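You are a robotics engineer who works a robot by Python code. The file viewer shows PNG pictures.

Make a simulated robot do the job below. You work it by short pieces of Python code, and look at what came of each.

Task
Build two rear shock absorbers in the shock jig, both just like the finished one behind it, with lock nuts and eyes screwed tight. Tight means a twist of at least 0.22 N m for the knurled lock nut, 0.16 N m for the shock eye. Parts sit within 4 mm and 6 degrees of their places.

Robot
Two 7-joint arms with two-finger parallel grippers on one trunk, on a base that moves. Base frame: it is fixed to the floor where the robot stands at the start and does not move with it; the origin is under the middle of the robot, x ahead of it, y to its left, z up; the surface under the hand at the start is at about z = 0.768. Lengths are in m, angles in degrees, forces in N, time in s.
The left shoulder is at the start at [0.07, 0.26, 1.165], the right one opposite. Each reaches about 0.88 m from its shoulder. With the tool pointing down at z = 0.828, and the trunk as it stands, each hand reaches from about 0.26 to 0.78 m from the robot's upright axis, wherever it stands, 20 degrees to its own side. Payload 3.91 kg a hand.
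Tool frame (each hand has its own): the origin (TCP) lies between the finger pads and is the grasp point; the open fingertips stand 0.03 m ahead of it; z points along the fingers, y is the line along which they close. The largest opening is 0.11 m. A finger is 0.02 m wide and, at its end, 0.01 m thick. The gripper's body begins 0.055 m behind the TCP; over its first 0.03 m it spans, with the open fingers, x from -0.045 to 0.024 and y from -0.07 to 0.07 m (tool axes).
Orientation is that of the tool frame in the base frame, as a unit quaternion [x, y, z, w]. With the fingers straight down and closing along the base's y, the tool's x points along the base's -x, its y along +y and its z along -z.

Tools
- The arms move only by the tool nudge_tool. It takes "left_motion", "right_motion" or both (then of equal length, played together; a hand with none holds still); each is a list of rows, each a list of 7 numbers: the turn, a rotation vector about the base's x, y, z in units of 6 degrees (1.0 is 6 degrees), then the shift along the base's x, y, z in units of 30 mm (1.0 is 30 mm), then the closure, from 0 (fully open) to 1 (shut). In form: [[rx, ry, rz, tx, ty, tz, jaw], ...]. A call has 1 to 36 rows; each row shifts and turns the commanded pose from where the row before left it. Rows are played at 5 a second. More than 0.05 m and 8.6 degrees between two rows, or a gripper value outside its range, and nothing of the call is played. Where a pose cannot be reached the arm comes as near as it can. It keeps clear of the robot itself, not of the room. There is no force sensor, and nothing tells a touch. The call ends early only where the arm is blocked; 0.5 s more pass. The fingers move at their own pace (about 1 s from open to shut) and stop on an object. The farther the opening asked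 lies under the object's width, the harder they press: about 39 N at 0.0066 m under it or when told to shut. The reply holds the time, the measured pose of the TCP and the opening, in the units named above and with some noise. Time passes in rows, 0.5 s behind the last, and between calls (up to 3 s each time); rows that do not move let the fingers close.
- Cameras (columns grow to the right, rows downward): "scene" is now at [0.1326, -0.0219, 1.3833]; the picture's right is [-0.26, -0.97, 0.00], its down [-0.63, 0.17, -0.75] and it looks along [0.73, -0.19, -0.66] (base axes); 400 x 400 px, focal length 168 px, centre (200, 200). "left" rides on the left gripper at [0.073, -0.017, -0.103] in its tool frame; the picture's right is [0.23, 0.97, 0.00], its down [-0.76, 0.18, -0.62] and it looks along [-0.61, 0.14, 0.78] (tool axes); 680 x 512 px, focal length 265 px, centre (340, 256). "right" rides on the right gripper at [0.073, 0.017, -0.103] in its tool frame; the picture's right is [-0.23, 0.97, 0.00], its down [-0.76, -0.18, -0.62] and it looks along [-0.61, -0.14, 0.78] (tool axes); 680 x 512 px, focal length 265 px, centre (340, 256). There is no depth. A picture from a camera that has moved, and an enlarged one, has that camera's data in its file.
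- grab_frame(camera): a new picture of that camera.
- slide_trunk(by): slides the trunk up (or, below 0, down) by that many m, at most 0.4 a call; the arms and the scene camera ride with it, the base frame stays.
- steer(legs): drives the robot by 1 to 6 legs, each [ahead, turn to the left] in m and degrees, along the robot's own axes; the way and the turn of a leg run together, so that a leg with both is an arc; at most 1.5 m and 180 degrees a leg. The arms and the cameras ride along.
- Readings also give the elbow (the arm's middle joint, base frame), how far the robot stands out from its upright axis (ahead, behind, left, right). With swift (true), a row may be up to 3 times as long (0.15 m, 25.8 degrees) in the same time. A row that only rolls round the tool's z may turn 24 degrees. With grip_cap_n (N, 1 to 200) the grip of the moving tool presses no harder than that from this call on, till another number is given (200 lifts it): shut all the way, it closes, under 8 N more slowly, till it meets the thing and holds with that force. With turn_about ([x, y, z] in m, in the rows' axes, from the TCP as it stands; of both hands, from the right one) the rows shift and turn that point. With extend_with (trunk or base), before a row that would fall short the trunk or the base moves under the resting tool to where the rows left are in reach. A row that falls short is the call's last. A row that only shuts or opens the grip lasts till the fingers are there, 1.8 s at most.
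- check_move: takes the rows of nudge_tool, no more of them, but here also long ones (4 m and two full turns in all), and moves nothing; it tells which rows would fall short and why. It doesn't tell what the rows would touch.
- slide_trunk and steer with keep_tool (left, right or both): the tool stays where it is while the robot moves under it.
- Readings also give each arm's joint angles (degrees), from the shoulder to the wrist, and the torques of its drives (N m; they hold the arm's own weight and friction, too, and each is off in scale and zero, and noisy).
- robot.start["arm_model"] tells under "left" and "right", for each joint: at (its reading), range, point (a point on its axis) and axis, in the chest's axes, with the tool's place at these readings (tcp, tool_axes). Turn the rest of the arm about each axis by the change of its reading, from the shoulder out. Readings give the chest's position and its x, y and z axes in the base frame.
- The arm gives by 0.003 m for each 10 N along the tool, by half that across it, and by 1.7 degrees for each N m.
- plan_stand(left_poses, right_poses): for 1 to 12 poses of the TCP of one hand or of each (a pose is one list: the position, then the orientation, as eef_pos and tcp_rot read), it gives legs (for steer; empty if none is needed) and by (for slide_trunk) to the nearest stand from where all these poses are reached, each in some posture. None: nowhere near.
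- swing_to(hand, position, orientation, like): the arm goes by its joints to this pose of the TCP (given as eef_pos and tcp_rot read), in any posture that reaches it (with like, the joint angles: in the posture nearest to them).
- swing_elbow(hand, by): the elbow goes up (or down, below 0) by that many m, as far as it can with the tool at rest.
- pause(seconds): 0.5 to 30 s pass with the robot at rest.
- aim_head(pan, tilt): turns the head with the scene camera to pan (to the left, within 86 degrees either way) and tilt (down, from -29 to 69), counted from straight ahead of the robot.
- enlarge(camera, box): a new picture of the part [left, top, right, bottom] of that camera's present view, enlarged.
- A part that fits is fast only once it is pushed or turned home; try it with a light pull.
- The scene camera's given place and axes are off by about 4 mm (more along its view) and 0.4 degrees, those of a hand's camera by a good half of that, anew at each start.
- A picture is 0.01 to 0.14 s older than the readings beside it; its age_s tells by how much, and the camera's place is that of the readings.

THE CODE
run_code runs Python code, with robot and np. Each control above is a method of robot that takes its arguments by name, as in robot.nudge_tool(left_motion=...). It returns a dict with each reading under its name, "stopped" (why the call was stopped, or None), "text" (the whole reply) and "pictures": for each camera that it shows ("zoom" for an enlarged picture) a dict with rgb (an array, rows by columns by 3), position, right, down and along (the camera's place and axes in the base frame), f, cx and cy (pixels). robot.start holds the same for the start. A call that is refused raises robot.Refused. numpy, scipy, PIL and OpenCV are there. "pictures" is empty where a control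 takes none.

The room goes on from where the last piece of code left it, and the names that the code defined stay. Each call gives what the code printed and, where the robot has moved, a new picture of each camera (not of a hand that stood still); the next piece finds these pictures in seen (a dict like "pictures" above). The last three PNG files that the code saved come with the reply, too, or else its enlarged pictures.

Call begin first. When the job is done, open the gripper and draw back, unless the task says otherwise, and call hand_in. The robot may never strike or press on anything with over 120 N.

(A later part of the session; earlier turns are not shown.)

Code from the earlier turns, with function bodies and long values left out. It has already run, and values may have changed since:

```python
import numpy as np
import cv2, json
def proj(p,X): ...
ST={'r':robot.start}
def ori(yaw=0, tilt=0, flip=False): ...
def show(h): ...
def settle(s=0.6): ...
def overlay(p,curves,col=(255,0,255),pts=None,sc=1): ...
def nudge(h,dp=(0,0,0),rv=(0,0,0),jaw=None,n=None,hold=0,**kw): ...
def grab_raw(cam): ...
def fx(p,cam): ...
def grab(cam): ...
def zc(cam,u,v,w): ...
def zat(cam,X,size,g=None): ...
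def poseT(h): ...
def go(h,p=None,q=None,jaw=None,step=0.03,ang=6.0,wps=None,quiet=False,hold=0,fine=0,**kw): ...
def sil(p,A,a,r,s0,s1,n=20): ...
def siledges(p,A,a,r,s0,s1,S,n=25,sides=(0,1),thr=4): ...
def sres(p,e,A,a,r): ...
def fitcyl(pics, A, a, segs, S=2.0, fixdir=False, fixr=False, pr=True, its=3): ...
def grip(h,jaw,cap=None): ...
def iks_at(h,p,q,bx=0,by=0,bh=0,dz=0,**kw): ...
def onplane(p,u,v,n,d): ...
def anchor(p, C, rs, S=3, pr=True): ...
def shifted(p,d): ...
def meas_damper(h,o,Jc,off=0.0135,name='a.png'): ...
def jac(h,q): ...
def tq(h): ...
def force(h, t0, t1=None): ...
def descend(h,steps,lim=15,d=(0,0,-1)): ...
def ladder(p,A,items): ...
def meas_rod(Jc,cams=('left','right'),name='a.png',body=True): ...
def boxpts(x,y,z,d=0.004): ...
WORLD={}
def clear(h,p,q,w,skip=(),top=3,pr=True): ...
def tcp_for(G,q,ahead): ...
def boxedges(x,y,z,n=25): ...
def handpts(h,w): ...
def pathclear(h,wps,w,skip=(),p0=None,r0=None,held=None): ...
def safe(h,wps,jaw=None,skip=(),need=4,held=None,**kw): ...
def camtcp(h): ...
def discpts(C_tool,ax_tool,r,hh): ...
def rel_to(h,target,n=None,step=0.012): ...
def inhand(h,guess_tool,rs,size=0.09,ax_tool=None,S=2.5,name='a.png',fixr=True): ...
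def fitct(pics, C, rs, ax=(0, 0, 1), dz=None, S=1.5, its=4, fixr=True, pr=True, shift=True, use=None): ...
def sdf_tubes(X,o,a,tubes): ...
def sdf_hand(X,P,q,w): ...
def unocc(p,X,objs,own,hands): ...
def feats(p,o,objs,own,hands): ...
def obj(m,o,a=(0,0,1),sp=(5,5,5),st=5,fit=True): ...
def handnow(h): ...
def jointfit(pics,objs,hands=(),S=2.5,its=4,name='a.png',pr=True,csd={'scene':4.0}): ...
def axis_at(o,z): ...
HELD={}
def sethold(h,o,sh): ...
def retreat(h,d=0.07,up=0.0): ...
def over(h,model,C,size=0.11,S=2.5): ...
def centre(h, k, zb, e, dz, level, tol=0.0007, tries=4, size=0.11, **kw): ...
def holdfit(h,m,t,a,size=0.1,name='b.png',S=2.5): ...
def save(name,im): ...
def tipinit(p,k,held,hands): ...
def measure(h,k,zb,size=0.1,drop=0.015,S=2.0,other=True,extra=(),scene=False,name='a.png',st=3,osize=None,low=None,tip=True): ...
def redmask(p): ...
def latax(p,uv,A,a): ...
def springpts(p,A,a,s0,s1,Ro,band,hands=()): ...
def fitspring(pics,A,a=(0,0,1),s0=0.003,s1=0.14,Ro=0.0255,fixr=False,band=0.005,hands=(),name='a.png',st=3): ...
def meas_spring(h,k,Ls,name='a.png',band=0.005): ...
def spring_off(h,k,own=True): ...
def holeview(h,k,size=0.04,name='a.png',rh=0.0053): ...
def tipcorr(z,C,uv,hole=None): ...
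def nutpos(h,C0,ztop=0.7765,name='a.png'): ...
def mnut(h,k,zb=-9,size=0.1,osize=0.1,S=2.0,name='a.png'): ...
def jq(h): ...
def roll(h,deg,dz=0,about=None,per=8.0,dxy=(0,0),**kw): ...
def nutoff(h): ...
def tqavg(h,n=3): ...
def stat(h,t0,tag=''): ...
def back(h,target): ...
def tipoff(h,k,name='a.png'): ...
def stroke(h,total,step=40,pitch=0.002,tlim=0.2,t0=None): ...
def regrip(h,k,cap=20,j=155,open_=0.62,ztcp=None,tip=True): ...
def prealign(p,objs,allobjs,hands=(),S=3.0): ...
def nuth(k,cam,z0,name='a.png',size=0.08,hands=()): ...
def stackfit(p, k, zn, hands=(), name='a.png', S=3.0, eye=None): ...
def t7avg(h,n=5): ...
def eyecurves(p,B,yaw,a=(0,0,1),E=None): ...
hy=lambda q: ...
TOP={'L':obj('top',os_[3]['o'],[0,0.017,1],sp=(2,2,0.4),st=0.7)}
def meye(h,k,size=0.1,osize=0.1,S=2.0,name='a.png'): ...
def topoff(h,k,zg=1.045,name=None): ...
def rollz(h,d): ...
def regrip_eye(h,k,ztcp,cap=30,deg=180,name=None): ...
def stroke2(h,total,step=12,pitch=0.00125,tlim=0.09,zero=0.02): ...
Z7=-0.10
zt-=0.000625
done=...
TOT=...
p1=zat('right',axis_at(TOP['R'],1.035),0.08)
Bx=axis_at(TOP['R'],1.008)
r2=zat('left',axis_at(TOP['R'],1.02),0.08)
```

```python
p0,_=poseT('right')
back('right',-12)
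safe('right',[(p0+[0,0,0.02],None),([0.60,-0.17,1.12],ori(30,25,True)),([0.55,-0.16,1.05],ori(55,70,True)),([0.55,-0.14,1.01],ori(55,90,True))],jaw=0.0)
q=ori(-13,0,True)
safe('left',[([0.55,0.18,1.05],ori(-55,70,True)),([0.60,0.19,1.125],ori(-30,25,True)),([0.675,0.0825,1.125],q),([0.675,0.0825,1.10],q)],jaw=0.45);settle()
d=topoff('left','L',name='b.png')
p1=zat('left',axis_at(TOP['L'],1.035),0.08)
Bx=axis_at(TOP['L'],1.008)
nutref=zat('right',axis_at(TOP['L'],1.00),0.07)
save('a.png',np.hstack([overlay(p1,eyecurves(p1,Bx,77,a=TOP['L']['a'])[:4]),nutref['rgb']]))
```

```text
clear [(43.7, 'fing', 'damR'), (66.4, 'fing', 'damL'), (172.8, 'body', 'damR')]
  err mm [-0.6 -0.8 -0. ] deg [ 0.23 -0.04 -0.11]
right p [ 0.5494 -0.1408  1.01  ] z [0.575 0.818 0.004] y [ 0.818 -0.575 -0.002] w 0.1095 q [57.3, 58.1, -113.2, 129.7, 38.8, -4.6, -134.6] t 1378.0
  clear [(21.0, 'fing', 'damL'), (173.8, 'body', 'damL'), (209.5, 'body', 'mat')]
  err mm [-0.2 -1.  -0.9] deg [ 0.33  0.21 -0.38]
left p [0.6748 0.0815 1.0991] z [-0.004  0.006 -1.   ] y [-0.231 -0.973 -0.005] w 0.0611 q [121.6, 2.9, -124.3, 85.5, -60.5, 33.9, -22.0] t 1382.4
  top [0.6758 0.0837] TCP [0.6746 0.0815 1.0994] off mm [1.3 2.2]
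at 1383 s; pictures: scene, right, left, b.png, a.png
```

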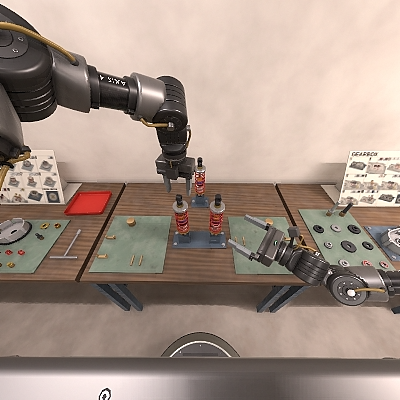

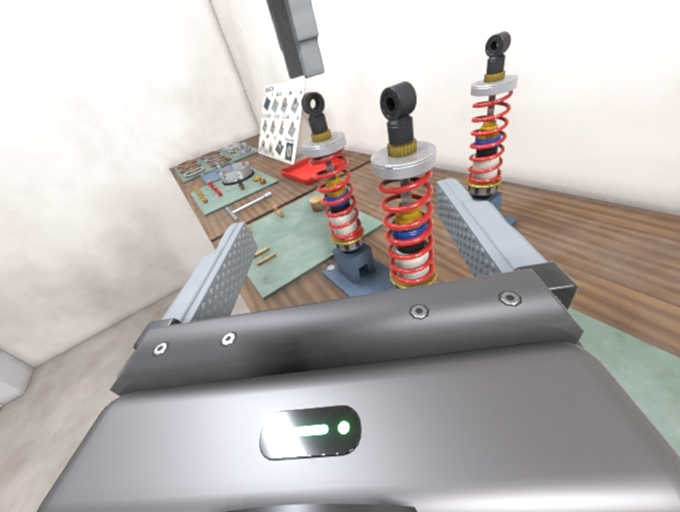

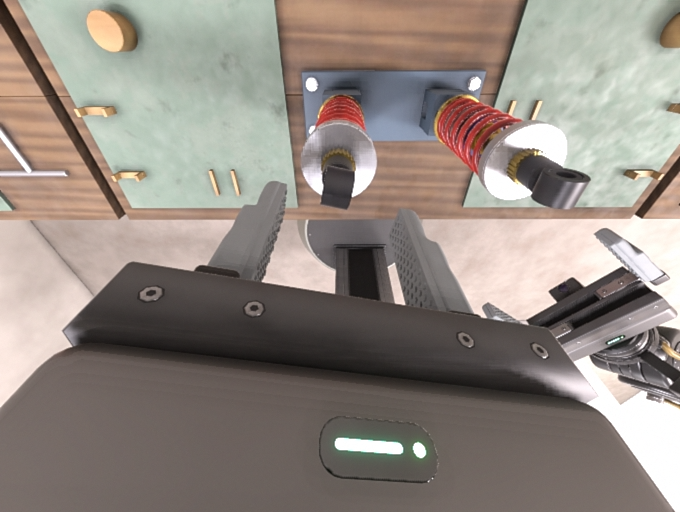

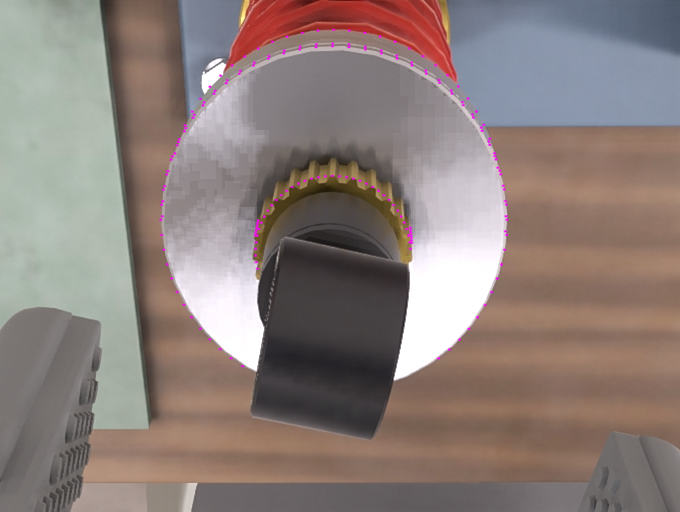

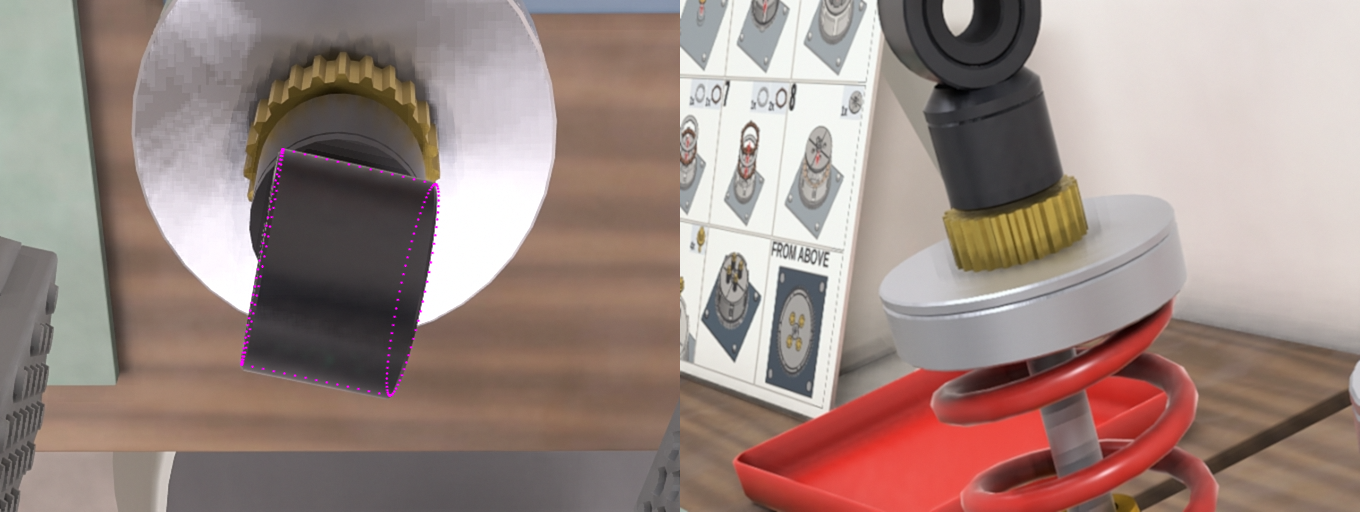

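```python
P=poseT('left')[0]
nudge('left',[0.001,0.0018,1.061-P[2]],rv=(-0.3,-0.2,0.3),n=5);settle(0.5)
d=topoff('left','L')
t00=tq('left');grip('left',1.0,cap=30);settle(0.5);stat('left',t00)
g=grab('right');u,v=proj(g,axis_at(TOP['L'],1.003));ims=[]
TOT=0
for i in range(12):
    s=3 if i<8 else 6
    roll('left',s);TOT+=s;print(TOT,'yaw %.1f t7 %.2f w %.4f'%(hy(poseT('left')[1])%180,tq('left')[6]-0.02,ST['r']['left_grip_width']))
    ims.append(cv2.resize(zc('right',u,v,100)['rgb'][130:386,170:510],(340,256)))
    if tq('left')[6]>0.6: break
save('a.png',np.vstack([np.hstack(ims[i:i+4]+[np.zeros((256,340,3),np.uint8)]*(4-len(ims[i:i+4]))) for i in range(0,len(ims),4)]))
```

```text
top [0.6754 0.0839] TCP [0.6746 0.0838 1.0609] off mm [0.8 0.4]
  width 0.0178
 j7 -20.3 P [0.6749 0.0842 1.0601] F [-0.7  0.5 -1.1] t7 0.02 w 0.0178 
3 yaw 80.2 t7 0.07 w 0.0178
6 yaw 82.6 t7 0.31 w 0.0178
9 yaw 85.5 t7 0.28 w 0.0178
12 yaw 88.7 t7 0.16 w 0.0178
15 yaw 91.8 t7 0.25 w 0.0178
18 yaw 94.6 t7 0.24 w 0.0178
21 yaw 98.0 t7 0.16 w 0.0178
24 yaw 101.2 t7 0.13 w 0.0178
30 yaw 107.0 t7 0.07 w 0.0178
36 yaw 113.2 t7 0.04 w 0.0178
42 yaw 119.0 t7 -0.04 w 0.0178
48 yaw 125.3 t7 0.07 w 0.0178
at 1395 s; pictures: scene, left, a.png
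```

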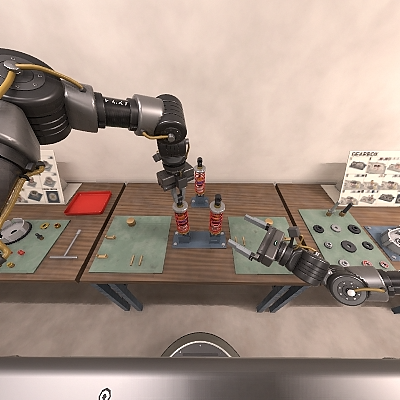

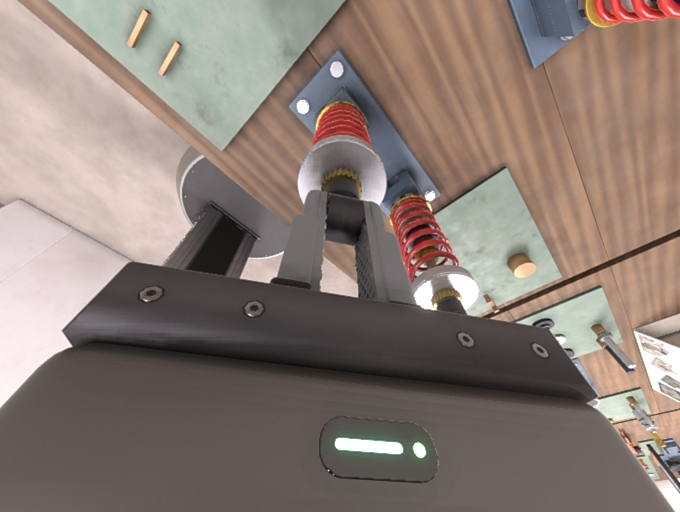

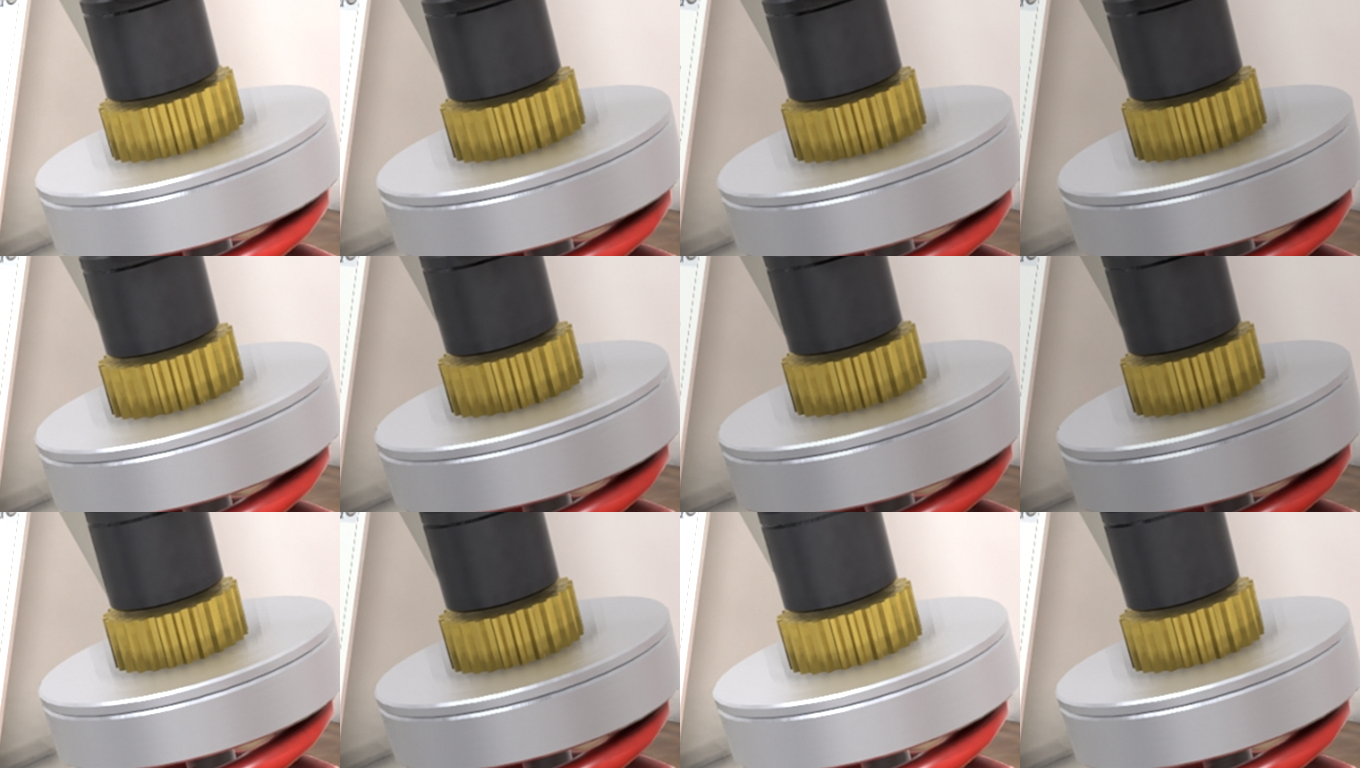

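```python
def unstroke(h,total,step=60):
    done=0;L=[]
    while done<total-1:
        s=min(step,total-done);roll(h,s,dz=0.0018*s/360);done+=s;L.append(round(float(tq(h)[6]),2))
        if abs(L[-1])>0.25 or ST['r']['stopped']: break
    print('  turned back',done,L,'yaw of y %.1f'%hy(poseT(h)[1]),'j7',jq(h)[6],poseT(h)[0],ST['r']['stopped'] or '')
    return done
HELD['left']=dict(m='eye',t=np.array([0,0,0.0518]),a=np.array([0,0,-1.]))
TOT+=unstroke('left',112)
zt=1.0615
for i in range(4):
    t00=regrip_eye('left','L',zt,deg=-180,name='b.png');zt+=0.000625
    nudge('left',[0,0,0.001],n=1)
    done=unstroke('left',180);TOT+=done
    e,dz,os_,sh,pics=meye('left','L',S=3)
    if done<179: break
print(TOT)
```

```text
turned back 112 [0.01, 0.05] yaw of y 57.3 j7 134.1 [0.6745 0.0838 1.0607] 
  width 0.0604
  top [0.6747 0.0853] TCP [0.6745 0.0846 1.0601] off mm [0.1 1.3]
  width 0.0179
 j7 -39.3 P [0.675  0.0846 1.0628] F [-0.4  1.1  0.2] t7 0.00 w 0.0179 
  turned back 180 [-0.02, 0.06, 0.08] yaw of y 57.3 j7 134.5 [0.6745 0.0828 1.0636] 
   top [0.6759 0.0826 1.0082] tilt [0.  0.3]
   eye [0.6752 0.0833 1.0104] tilt [ 0.6 -0.3]
   cam shifts {'left': [0.3, 0.5, 0.8], 'right': [-0.8, -0.2, -1.3]} rms 0.34 352
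   lower end off axis mm [-0.71  0.64] above tip -12.5 above nut 2.2 tilt vs rod [ 0.6 -0.5]
  width 0.0601
  top [0.6756 0.0822] TCP [0.6763 0.0827 1.0652] off mm [-0.6 -0.4]
  width 0.0182
 j7 -38.3 P [0.6744 0.082  1.062 ] F [-0.5  0.2 -0.9] t7 0.02 w 0.0182 
  turned back 180 [0.07, 0.08, 0.05] yaw of y 57.3 j7 134.5 [0.6748 0.0808 1.0613] 
   top [0.676  0.0808 1.0082] tilt [0.3 0.2]
   eye [0.6765 0.0812 1.0081] tilt [ 0.3 -0.2]
   cam shifts {'left': [-0.1, 0.3, 1.2], 'right': [-0.3, -0.1, -1.9]} rms 0.34 320
   lower end off axis mm [0.5  0.37] above tip -14.8 above nut -0.1 tilt vs rod [-0.  -0.4]
  width 0.0607
  top [0.6759 0.0824] TCP [0.6759 0.0809 1.0622] off mm [0.2 1.5]
  width 0.0181
 j7 -38.1 P [0.6748 0.0816 1.0627] F [-0.8 -0.3 -0.7] t7 0.02 w 0.0181 
  turned back 180 [0.07, 0.08, 0.02] yaw of y 57.3 j7 134.0 [0.6758 0.0836 1.0636] 
   top [0.6763 0.0839 1.008 ] tilt [0.3 0.4]
   eye [0.6757 0.0846 1.0115] tilt [ 0.6 -0.5]
   cam shifts {'left': [-0.6, 0.6, 0.4], 'right': [0.4, -1.1, -0.2]} rms 0.33 351
   lower end off axis mm [-0.66  0.68] above tip -11.3 above nut 3.4 tilt vs rod [ 0.3 -0.9]
  width 0.0605
  top [0.6756 0.0847] TCP [0.6758 0.0851 1.0644] off mm [-0.   0.2]
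  width 0.018
 j7 -39.4 P [0.6764 0.0815 1.0634] F [ 0.3 -0.2 -0.2] t7 0.02 w 0.018 
  turned back 180 [0.06, 0.1, 0.08] yaw of y 57.3 j7 134.8 [0.6743 0.0835 1.0638] 
   top [0.6759 0.0838 1.008 ] tilt [0.1 0.4]
   eye [0.6752 0.0844 1.0121] tilt [ 0.5 -0.3]
   cam shifts {'left': [-0.7, 1.0, 0.5], 'right': [0.6, -1.0, -0.1]} rms 0.33 346
   lower end off axis mm [-0.74  0.61] above tip -10.6 above nut 4.1 tilt vs rod [ 0.5 -0.6]
880
at 1461 s; pictures: scene, right, left, b.png, a.png
```

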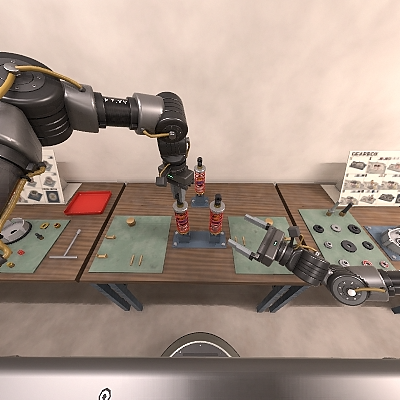

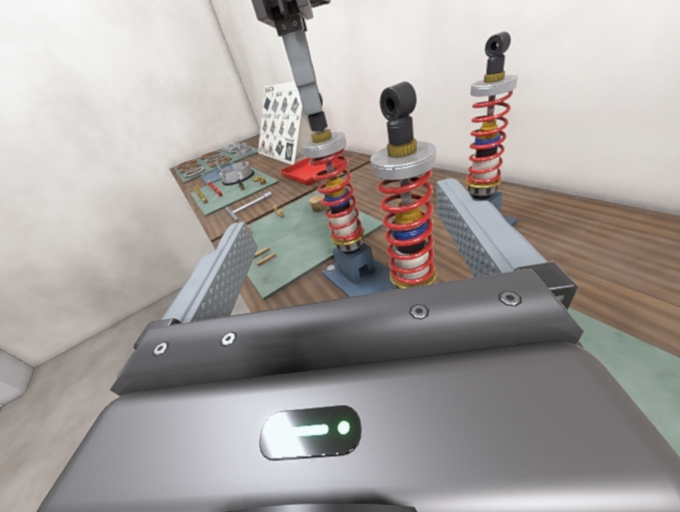

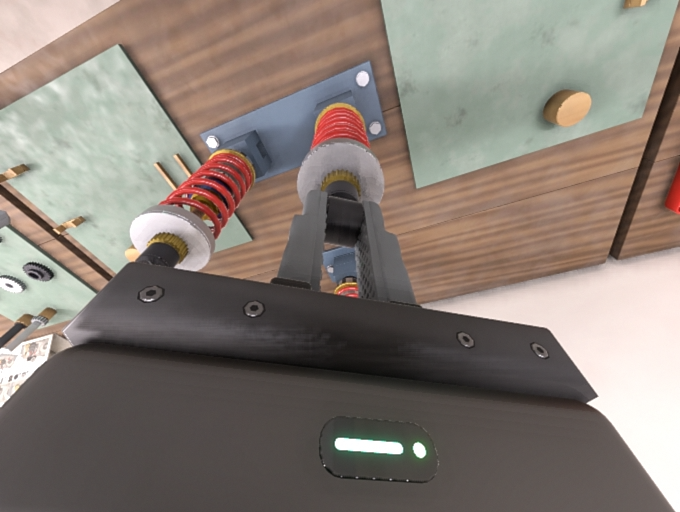

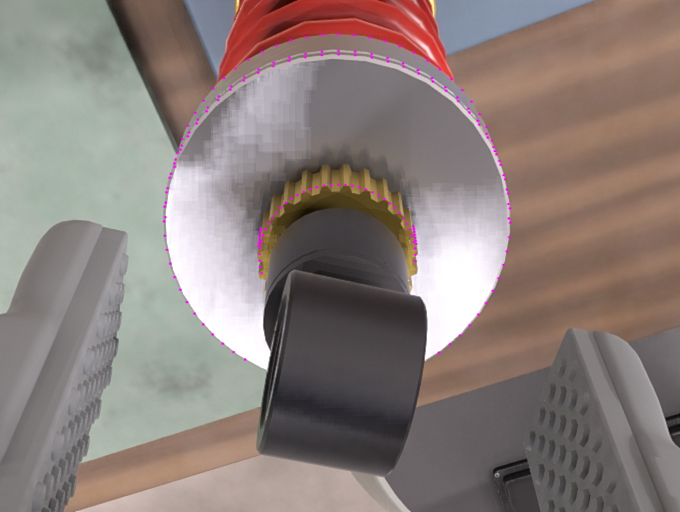

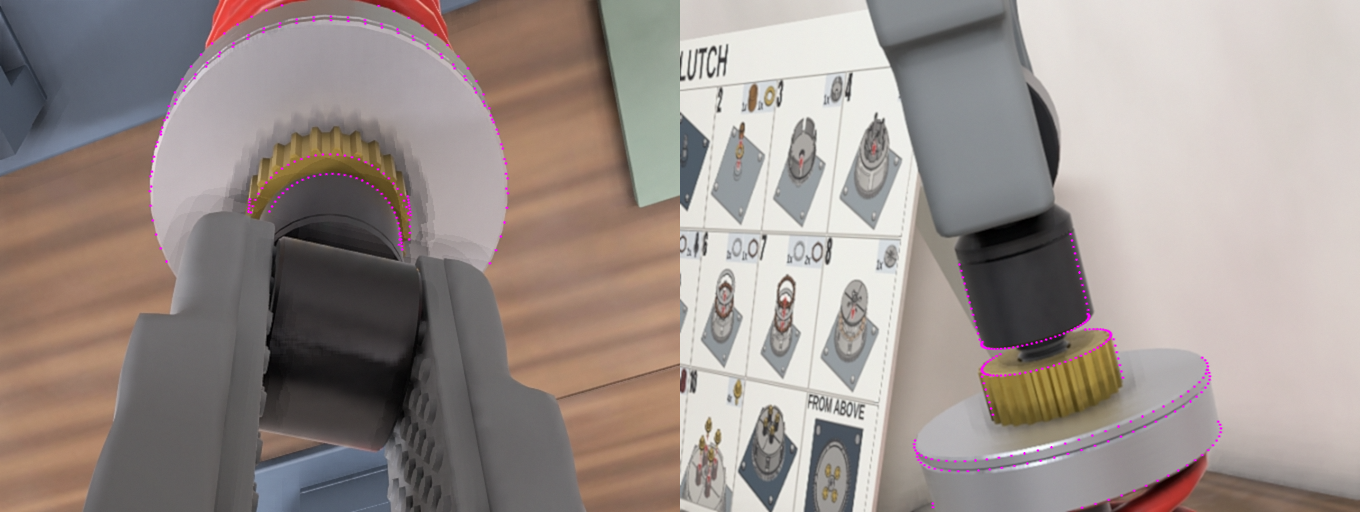

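```python
for i in range(3):
    t00=regrip_eye('left','L',zt,deg=-180,name='b.png');zt+=0.000625
    nudge('left',[0,0,0.001],n=1)
    done=unstroke('left',180);TOT+=done
    e,dz,os_,sh,pics=meye('left','L',S=3,name=None)
    assert done>179
t00=regrip_eye('left','L',zt,deg=-180,name='b.png')
nudge('left',[0,0,0.0012],n=1)
y=hy(poseT('left')[1]);need=(-3.5-y)%180;print(y,need)
TOT+=unstroke('left',need,step=40)
e,dz,os_,sh,pics=meye('left','L',S=3);print(TOT)
```

```text
width 0.0603
  top [0.6742 0.0826] TCP [0.6737 0.0823 1.0649] off mm [0.3 0.2]
  width 0.018
 j7 -38.3 P [0.6745 0.0833 1.0625] F [ 0.5 -0.1  2.1] t7 0.02 w 0.018 
  turned back 180 [0.07, 0.1, 0.05] yaw of y 57.1 j7 133.7 [0.6753 0.0835 1.0638] 
   top [0.6757 0.084  1.008 ] tilt [0.1 0.5]
   eye [0.675  0.0846 1.0128] tilt [ 0.4 -0.3]
   cam shifts {'left': [-0.6, 0.8, -0.1], 'right': [0.3, -1.3, -0.0]} rms 0.33 378
   lower end off axis mm [-0.75  0.61] above tip -9.9 above nut 4.8 tilt vs rod [ 0.3 -0.9]
  width 0.0609
  top [0.6754 0.0838] TCP [0.6753 0.0834 1.0644] off mm [0.2 0.7]
  width 0.018
 j7 -38.8 P [0.6748 0.0836 1.0648] F [ 0.5  0.2 -0.6] t7 0.05 w 0.018 
  turned back 180 [-0.04, -0.02, 0.06] yaw of y 57.3 j7 133.8 [0.6751 0.082  1.0648] 
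   top [0.6752 0.0834 1.0079] tilt [0.  0.3]
   eye [0.6745 0.084  1.0133] tilt [ 0.3 -0.3]
   cam shifts {'left': [-0.4, 0.7, 0.9], 'right': [0.5, -0.9, -0.1]} rms 0.33 353
   lower end off axis mm [-0.7   0.57] above tip -9.3 above nut 5.4 tilt vs rod [ 0.3 -0.6]
  width 0.0603
  top [0.6754 0.0818] TCP [0.6757 0.0802 1.0657] off mm [-0.4  1.4]
  width 0.018
 j7 -39.3 P [0.6758 0.0838 1.065 ] F [0.3 0.9 2.7] t7 0.02 w 0.018 
  turned back 180 [-0.04, 0.02, -0.03] yaw of y 57.0 j7 135.2 [0.675  0.0806 1.0654] 
   top [0.6755 0.0819 1.008 ] tilt [ 0. -0.]
   eye [0.6747 0.0825 1.014 ] tilt [ 0.4 -0.4]
   cam shifts {'left': [-0.7, 1.0, 0.4], 'right': [0.8, -1.4, -0.1]} rms 0.33 367
   lower end off axis mm [-0.75  0.6 ] above tip -8.7 above nut 6.0 tilt vs rod [ 0.4 -0.4]
  width 0.0608
  top [0.6735 0.0831] TCP [0.6735 0.0811 1.0666] off mm [-0.2  2.4]
  width 0.018
 j7 -37.6 P [0.6755 0.0825 1.0656] F [ 0.1 -0.  -0.2] t7 0.01 w 0.018 
-122.85946179829668 119.35946179829668
  turned back 119.35946179829668 [0.03, 0.04, -0.02] yaw of y -3.8 j7 73.5 [0.6745 0.0826 1.0664] 
   top [0.6749 0.0831 1.0082] tilt [0.1 0.7]
   eye [0.6744 0.084  1.0143] tilt [-0.2 -0.5]
   cam shifts {'left': [-1.5, 0.6, -0.1], 'right': [1.4, -0.8, -0.5]} rms 0.34 357
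   lower end off axis mm [-0.49  0.77] above tip -8.6 above nut 6.1 tilt vs rod [-0.3 -1.2]
1539.3594617982967
at 1523 s; pictures: scene, right, left, b.png, a.png
```

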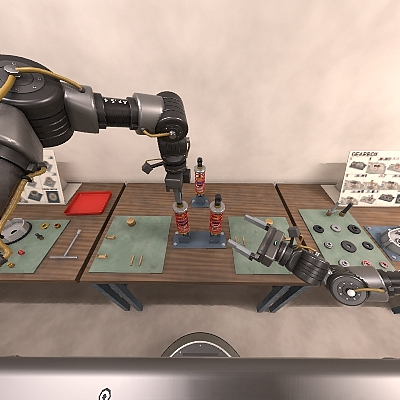

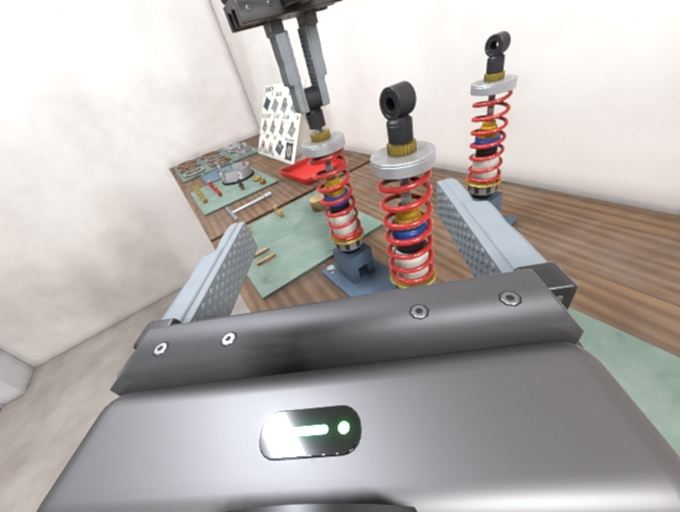

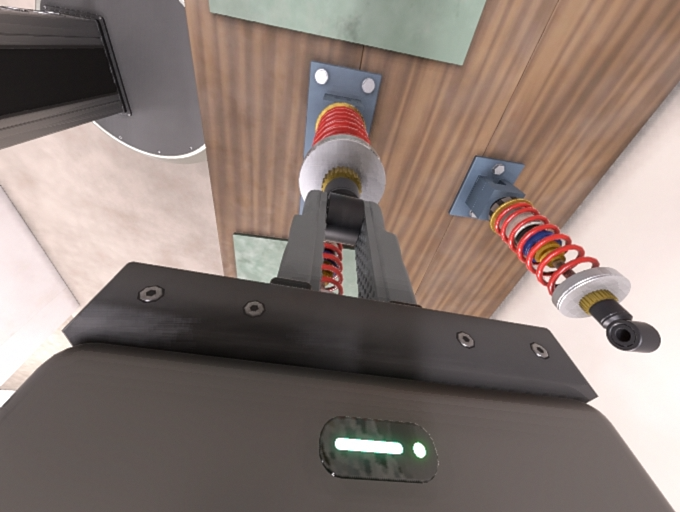

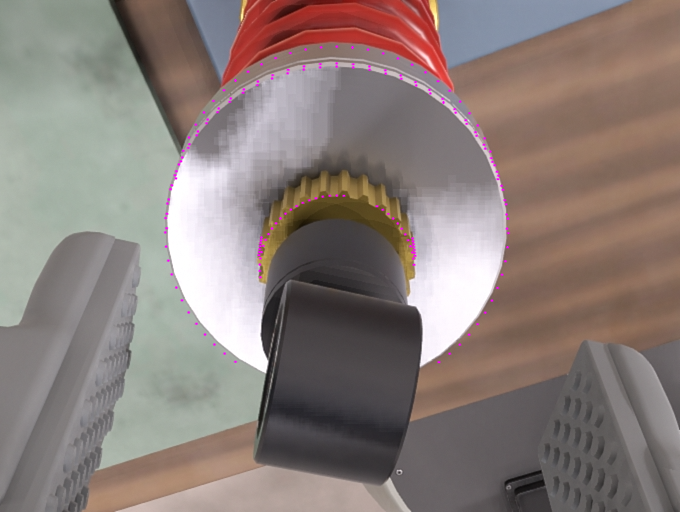

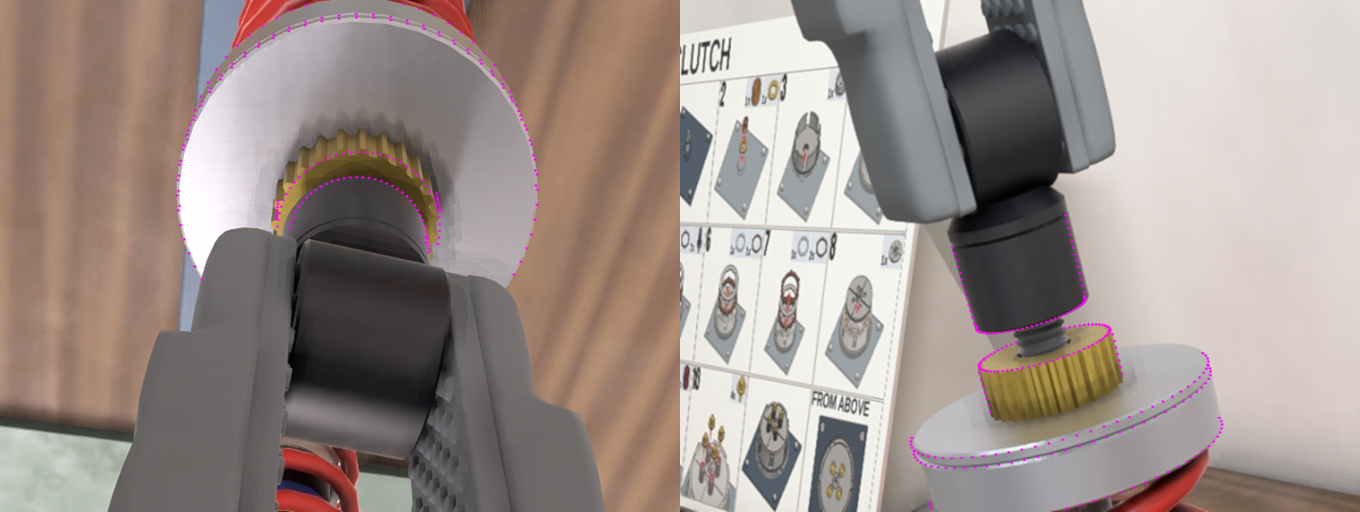

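```python
g=grab('right');u,v=proj(g,axis_at(TOP['L'],1.01));a1=zc('right',u,v,100)
t00=tq('left')
for i in range(2):
    nudge('left',[0,0,0.002],n=1);stat('left',t00)
a2=zc('right',u,v,100)
e,dz,os_,sh,pics=meye('left','L',S=3,name=None)
save('a.png',np.hstack([a1['rgb'],a2['rgb']]))
```

```text
j7 73.3 P [0.6733 0.0832 1.0676] F [ 0.3 -1.2  2.9] t7 -0.02 w 0.018 
 j7 73.4 P [0.6735 0.0819 1.0692] F [-0.1 -0.6  2.6] t7 0.00 w 0.018 
   top [0.6739 0.0825 1.0082] tilt [0.1 0.9]
   eye [0.6731 0.0831 1.017 ] tilt [-0.  -0.5]
   cam shifts {'left': [-0.7, 0.8, 0.3], 'right': [1.0, -0.9, -0.6]} rms 0.33 366
   lower end off axis mm [-0.8   0.44] above tip -5.8 above nut 8.9 tilt vs rod [-0.1 -1.3]
at 1524 s; pictures: scene, a.png
```

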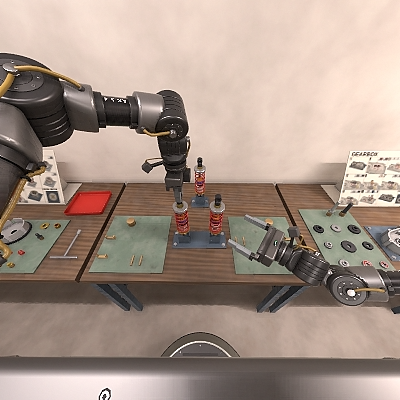

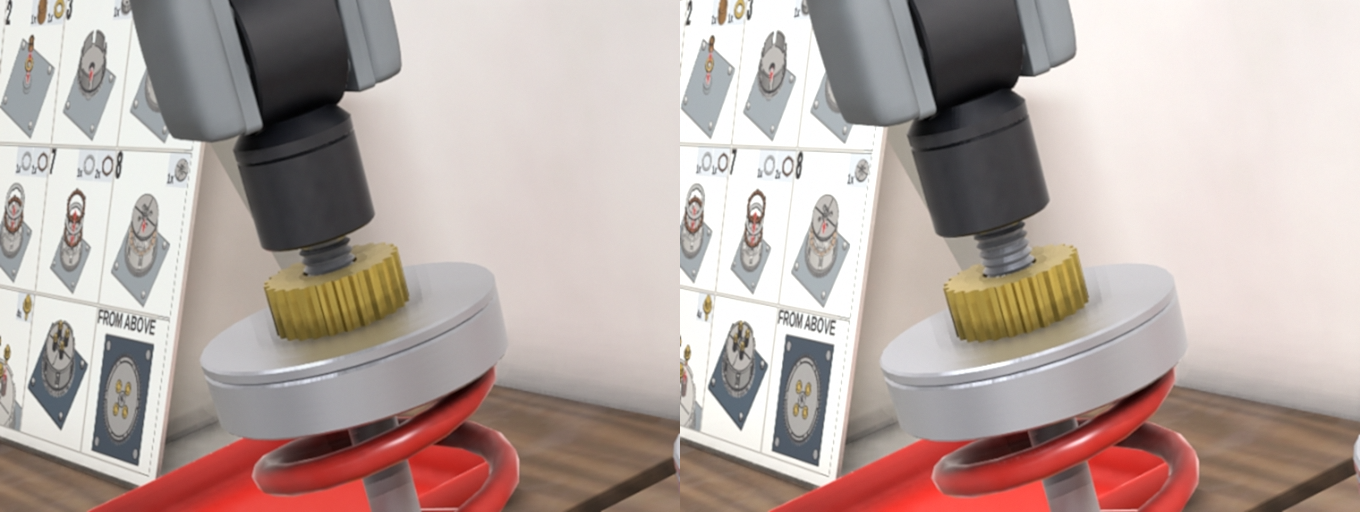

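```python
nudge('left',[0.0013,-0.0005,0.001],rv=(0,0,1.8),n=2);settle(0.5)
t00=tq('left')
for i in range(8):
    nudge('left',[0,0,-0.0012],n=1);w=stat('left',t00)
    if w[2]<-7 or (i>3 and w[2]<-5.5): break
e,dz,os_,sh,pics=meye('left','L',S=3,name=None);y0=hy(poseT('left')[1]);print(y0)
assert dz<0.0066
done=stroke('left',220,step=44,pitch=0.00125,t0=t00,tlim=0.2);TOT=done
e,dz,os_,sh,pics=meye('left','L',S=3);show('left')
```

```text
j7 74.9 P [0.675  0.0821 1.0691] F [-0.6  0.3 -0.8] t7 0.00 w 0.018 
 j7 75.0 P [0.6742 0.0827 1.0679] F [ 1.  -1.2 -0.7] t7 -0.03 w 0.018 
 j7 74.9 P [0.6744 0.0824 1.0673] F [ 1.  -1.2 -0.7] t7 0.00 w 0.018 
 j7 75.1 P [0.6744 0.0824 1.0664] F [-1.   0.1 -1.2] t7 0.06 w 0.018 
 j7 75.1 P [0.6746 0.0824 1.0664] F [ 0.8 -1.4 -4.8] t7 -0.01 w 0.018 
 j7 75.0 P [0.6744 0.0828 1.0664] F [ 0.5 -1.6 -5.5] t7 0.04 w 0.018 
 j7 75.0 P [0.6744 0.082  1.0663] F [ 0.6 -1.1 -8. ] t7 0.00 w 0.018 
   top [0.675  0.0826 1.0081] tilt [0.3 0.6]
   eye [0.6743 0.0834 1.0142] tilt [-0.  -0.7]
   cam shifts {'left': [-0.9, 0.2, 0.2], 'right': [0.8, -0.4, -0.5]} rms 0.32 350
   lower end off axis mm [-0.68  0.71] above tip -8.6 above nut 6.1 tilt vs rod [-0.3 -1.3]
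-1.7952995893371588
44 j7 34.1 P [0.6742 0.0815 1.0659] F [  2.1   0.3 -11. ] t7 0.00 w 0.018 
88 j7 -5.6 P [0.6739 0.0823 1.0657] F [ 4.1  0.6 -9.4] t7 -0.02 w 0.018 
132 j7 -49.1 P [0.6749 0.0825 1.0652] F [  4.6   0.9 -10.6] t7 -0.02 w 0.018 
176 j7 -93.3 P [0.6752 0.0819 1.0643] F [  2.5   0.8 -10.6] t7 0.01 w 0.018 
220 j7 -136.9 P [0.6749 0.0823 1.0657] F [ 5.2 -0.3 -9.9] t7 0.03 w 0.018 
   top [0.6752 0.083  1.0079] tilt [-0.1  0.2]
   eye [0.6739 0.0826 1.0135] tilt [ 0.5 -0. ]
   cam shifts {'left': [-0.4, 0.7, 0.7], 'right': [0.5, -0.9, 0.0]} rms 0.35 340
   lower end off axis mm [-1.24 -0.41] above tip -9.1 above nut 5.6 tilt vs rod [ 0.6 -0.2]
left p [0.6749 0.0823 1.0657] z [ 0.    -0.007 -1.   ] y [-0.747  0.665 -0.005] w 0.018 q [120.2, 2.4, -129.3, 87.4, -52.8, 31.8, -136.9] t 1536.3
at 1536 s; pictures: scene, right, left, a.png
```

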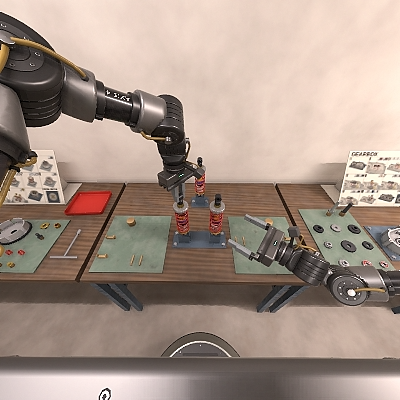

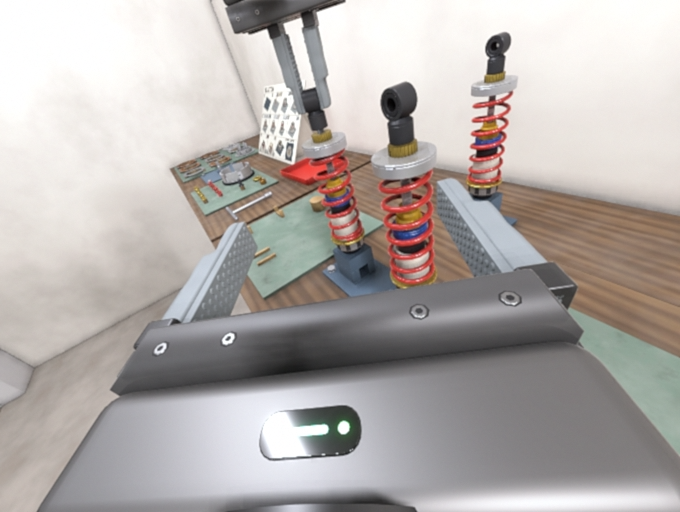

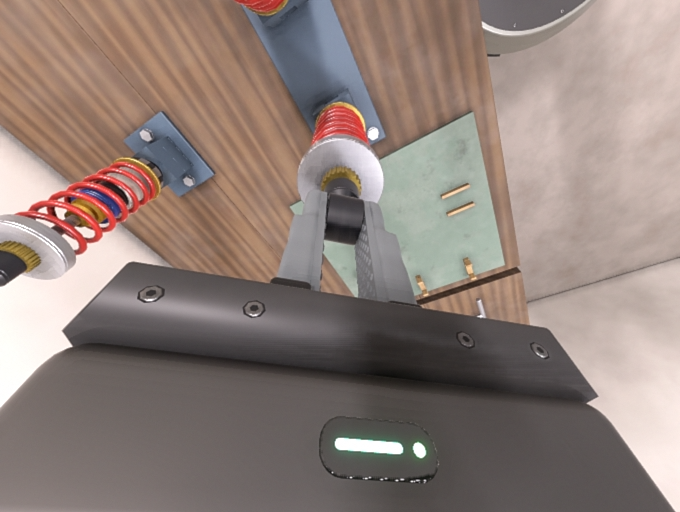

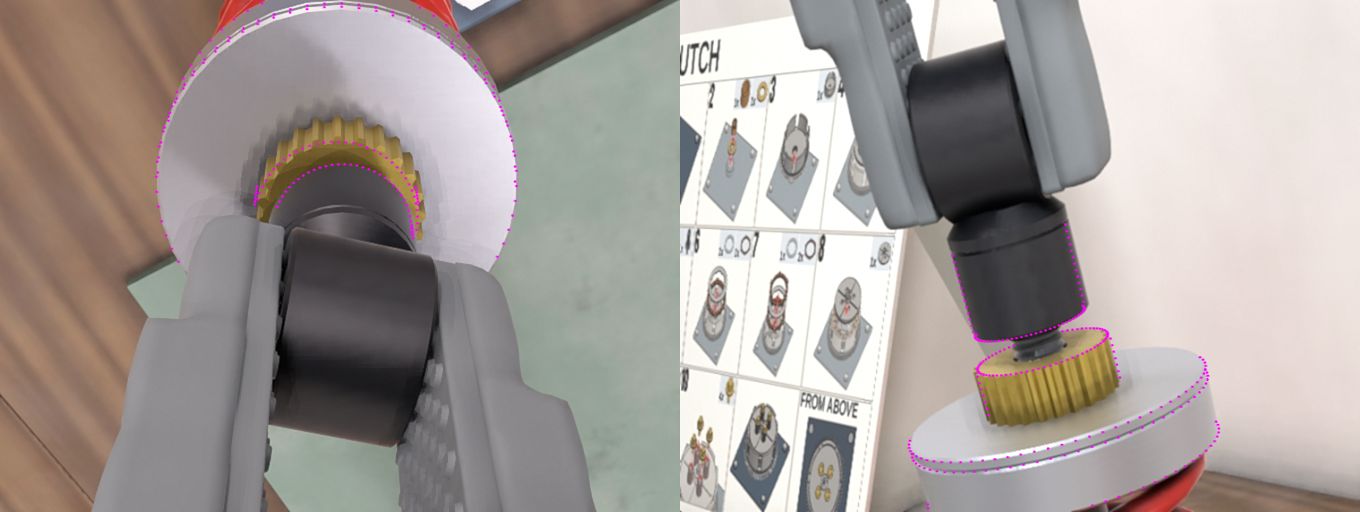

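```python
nudge('left',[0,0,0.001],n=1)
zt=1.0648
for i in range(6):
    t00=regrip_eye('left','L',zt,name='b.png');zt-=0.000625
    done=stroke2('left',180,step=45 if i<4 else 20,tlim=0.16);TOT+=done
    e,dz,os_,sh,pics=meye('left','L',S=3)
    if done<179: break
show('left');print(TOT)
```

```text
width 0.061
  top [0.6755 0.0793] TCP [0.6749 0.0811 1.0635] off mm [ 0.6 -2.2]
  width 0.0178
 j7 35.4 P [0.6753 0.0801 1.064 ] F [ 1.1 -0.1  2.6] t7 0.06 w 0.0178 
  turned 180 torques [0.03, 0.02, -0.01, -0.02] yaw of y 138.2 j7 -137.3 [0.6755 0.0816 1.0637] 
   top [0.6753 0.0823 1.0081] tilt [0.1 0. ]
   eye [0.6743 0.0816 1.0131] tilt [ 0.3 -0.8]
   cam shifts {'left': [-0.3, -0.1, -0.4], 'right': [0.6, -0.3, -0.1]} rms 0.35 355
   lower end off axis mm [-1.01 -0.63] above tip -9.7 above nut 5.0 tilt vs rod [ 0.1 -0.8]
  width 0.0606
  top [0.6762 0.082 ] TCP [0.6761 0.0816 1.0651] off mm [0.2 0.4]
  width 0.0179
 j7 35.0 P [0.6761 0.0815 1.0637] F [ 0.4 -0.  -0.7] t7 0.02 w 0.0179 
  turned 180 torques [0.06, -0.08, 0.05, 0.05] yaw of y 138.3 j7 -136.2 [0.6753 0.0838 1.0629] 
   top [0.6758 0.0843 1.008 ] tilt [0.2 0.4]
   eye [0.6747 0.0837 1.0124] tilt [ 0.4 -0.1]
   cam shifts {'left': [-0.4, -0.1, -0.2], 'right': [0.7, -0.4, -0.1]} rms 0.34 344
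   lower end off axis mm [-1.1  -0.62] above tip -10.4 above nut 4.3 tilt vs rod [ 0.2 -0.5]
  width 0.0608
  top [0.6763 0.0822] TCP [0.6754 0.0816 1.0644] off mm [1.2 0.9]
  width 0.0178
 j7 35.5 P [0.6757 0.0829 1.0646] F [-0.4  1.4 -0. ] t7 0.05 w 0.0178 
  turned 180 torques [-0.05, 0.07, 0.03, 0.02] yaw of y 138.6 j7 -136.5 [0.674  0.0819 1.0636] 
   top [0.6745 0.0825 1.008 ] tilt [-0.1 -0. ]
   eye [0.6735 0.082  1.0116] tilt [ 0.1 -0.4]
   cam shifts {'left': [-0.3, 0.0, 0.9], 'right': [0.8, -0.0, -0.3]} rms 0.35 329
   lower end off axis mm [-0.99 -0.55] above tip -11.1 above nut 3.6 tilt vs rod [ 0.1 -0.3]
  width 0.0609
  top [0.6764 0.0822] TCP [0.6758 0.082  1.063 ] off mm [0.7 0.3]
  width 0.0176
 j7 35.1 P [0.6761 0.0822 1.0639] F [-1.7  1.2  0.1] t7 0.02 w 0.0176 
  turned 180 torques [0.04, 0.02, 0.04, -0.08] yaw of y 138.4 j7 -136.9 [0.6737 0.0826 1.0621] 
   top [0.6744 0.0833 1.008 ] tilt [-0.1  0.4]
   eye [0.6735 0.0827 1.0109] tilt [0.1 0.2]
   cam shifts {'left': [-0.6, 0.3, 0.7], 'right': [1.1, -0.6, -0.5]} rms 0.34 324
   lower end off axis mm [-0.87 -0.56] above tip -11.7 above nut 3.0 tilt vs rod [ 0.2 -0.2]
  width 0.0609
  top [0.6766 0.0824] TCP [0.6745 0.0808 1.0633] off mm [2.3 1.8]
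  width 0.0181
 j7 34.9 P [0.6757 0.0834 1.0613] F [-0.1  0.  -0.7] t7 0.02 w 0.0181 
  turned 180 torques [0.05, 0.05, 0.05, 0.03, 0.06, 0.03, -0.06, 0.03, -0.05] yaw of y 138.3 j7 -137.0 [0.6755 0.0827 1.0617] 
   top [0.6763 0.0838 1.008 ] tilt [0.4 0.3]
   eye [0.6753 0.0836 1.0104] tilt [ 0.8 -0.4]
   cam shifts {'left': [-0.2, -0.3, 0.6], 'right': [0.2, -0.2, -0.3]} rms 0.33 322
   lower end off axis mm [-0.96 -0.28] above tip -12.3 above nut 2.4 tilt vs rod [ 0.4 -0.7]
  width 0.0602
  top [0.6758 0.0828] TCP [0.6759 0.0827 1.0618] off mm [-0.2  0.2]
  width 0.0176
 j7 35.7 P [0.6759 0.0824 1.0627] F [-0.8  0.3 -0.4] t7 0.02 w 0.0176 
  turned 180 torques [0.05, 0.03, 0.05, 0.04, 0.02, 0.05, 0.05, 0.06, 0.05] yaw of y 138.1 j7 -137.6 [0.6739 0.0817 1.0618] 
   top [0.6749 0.0831 1.008 ] tilt [0.2 0.3]
   eye [0.674  0.0828 1.0097] tilt [ 0.5 -0.2]
   cam shifts {'left': [-0.3, -0.1, 0.8], 'right': [0.4, -0.2, -0.4]} rms 0.34 337
   lower end off axis mm [-0.9  -0.34] above tip -13.0 above nut 1.7 tilt vs rod [ 0.4 -0.5]
left p [0.6739 0.0817 1.0618] z [ 0.002 -0.004 -1.   ] y [-0.744  0.668 -0.004] w 0.0176 q [119.2, 2.6, -128.0, 87.4, -54.4, 30.6, -137.6] t 1640.5
1300
at 1640 s; pictures: scene, right, left, b.png, a.png
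```

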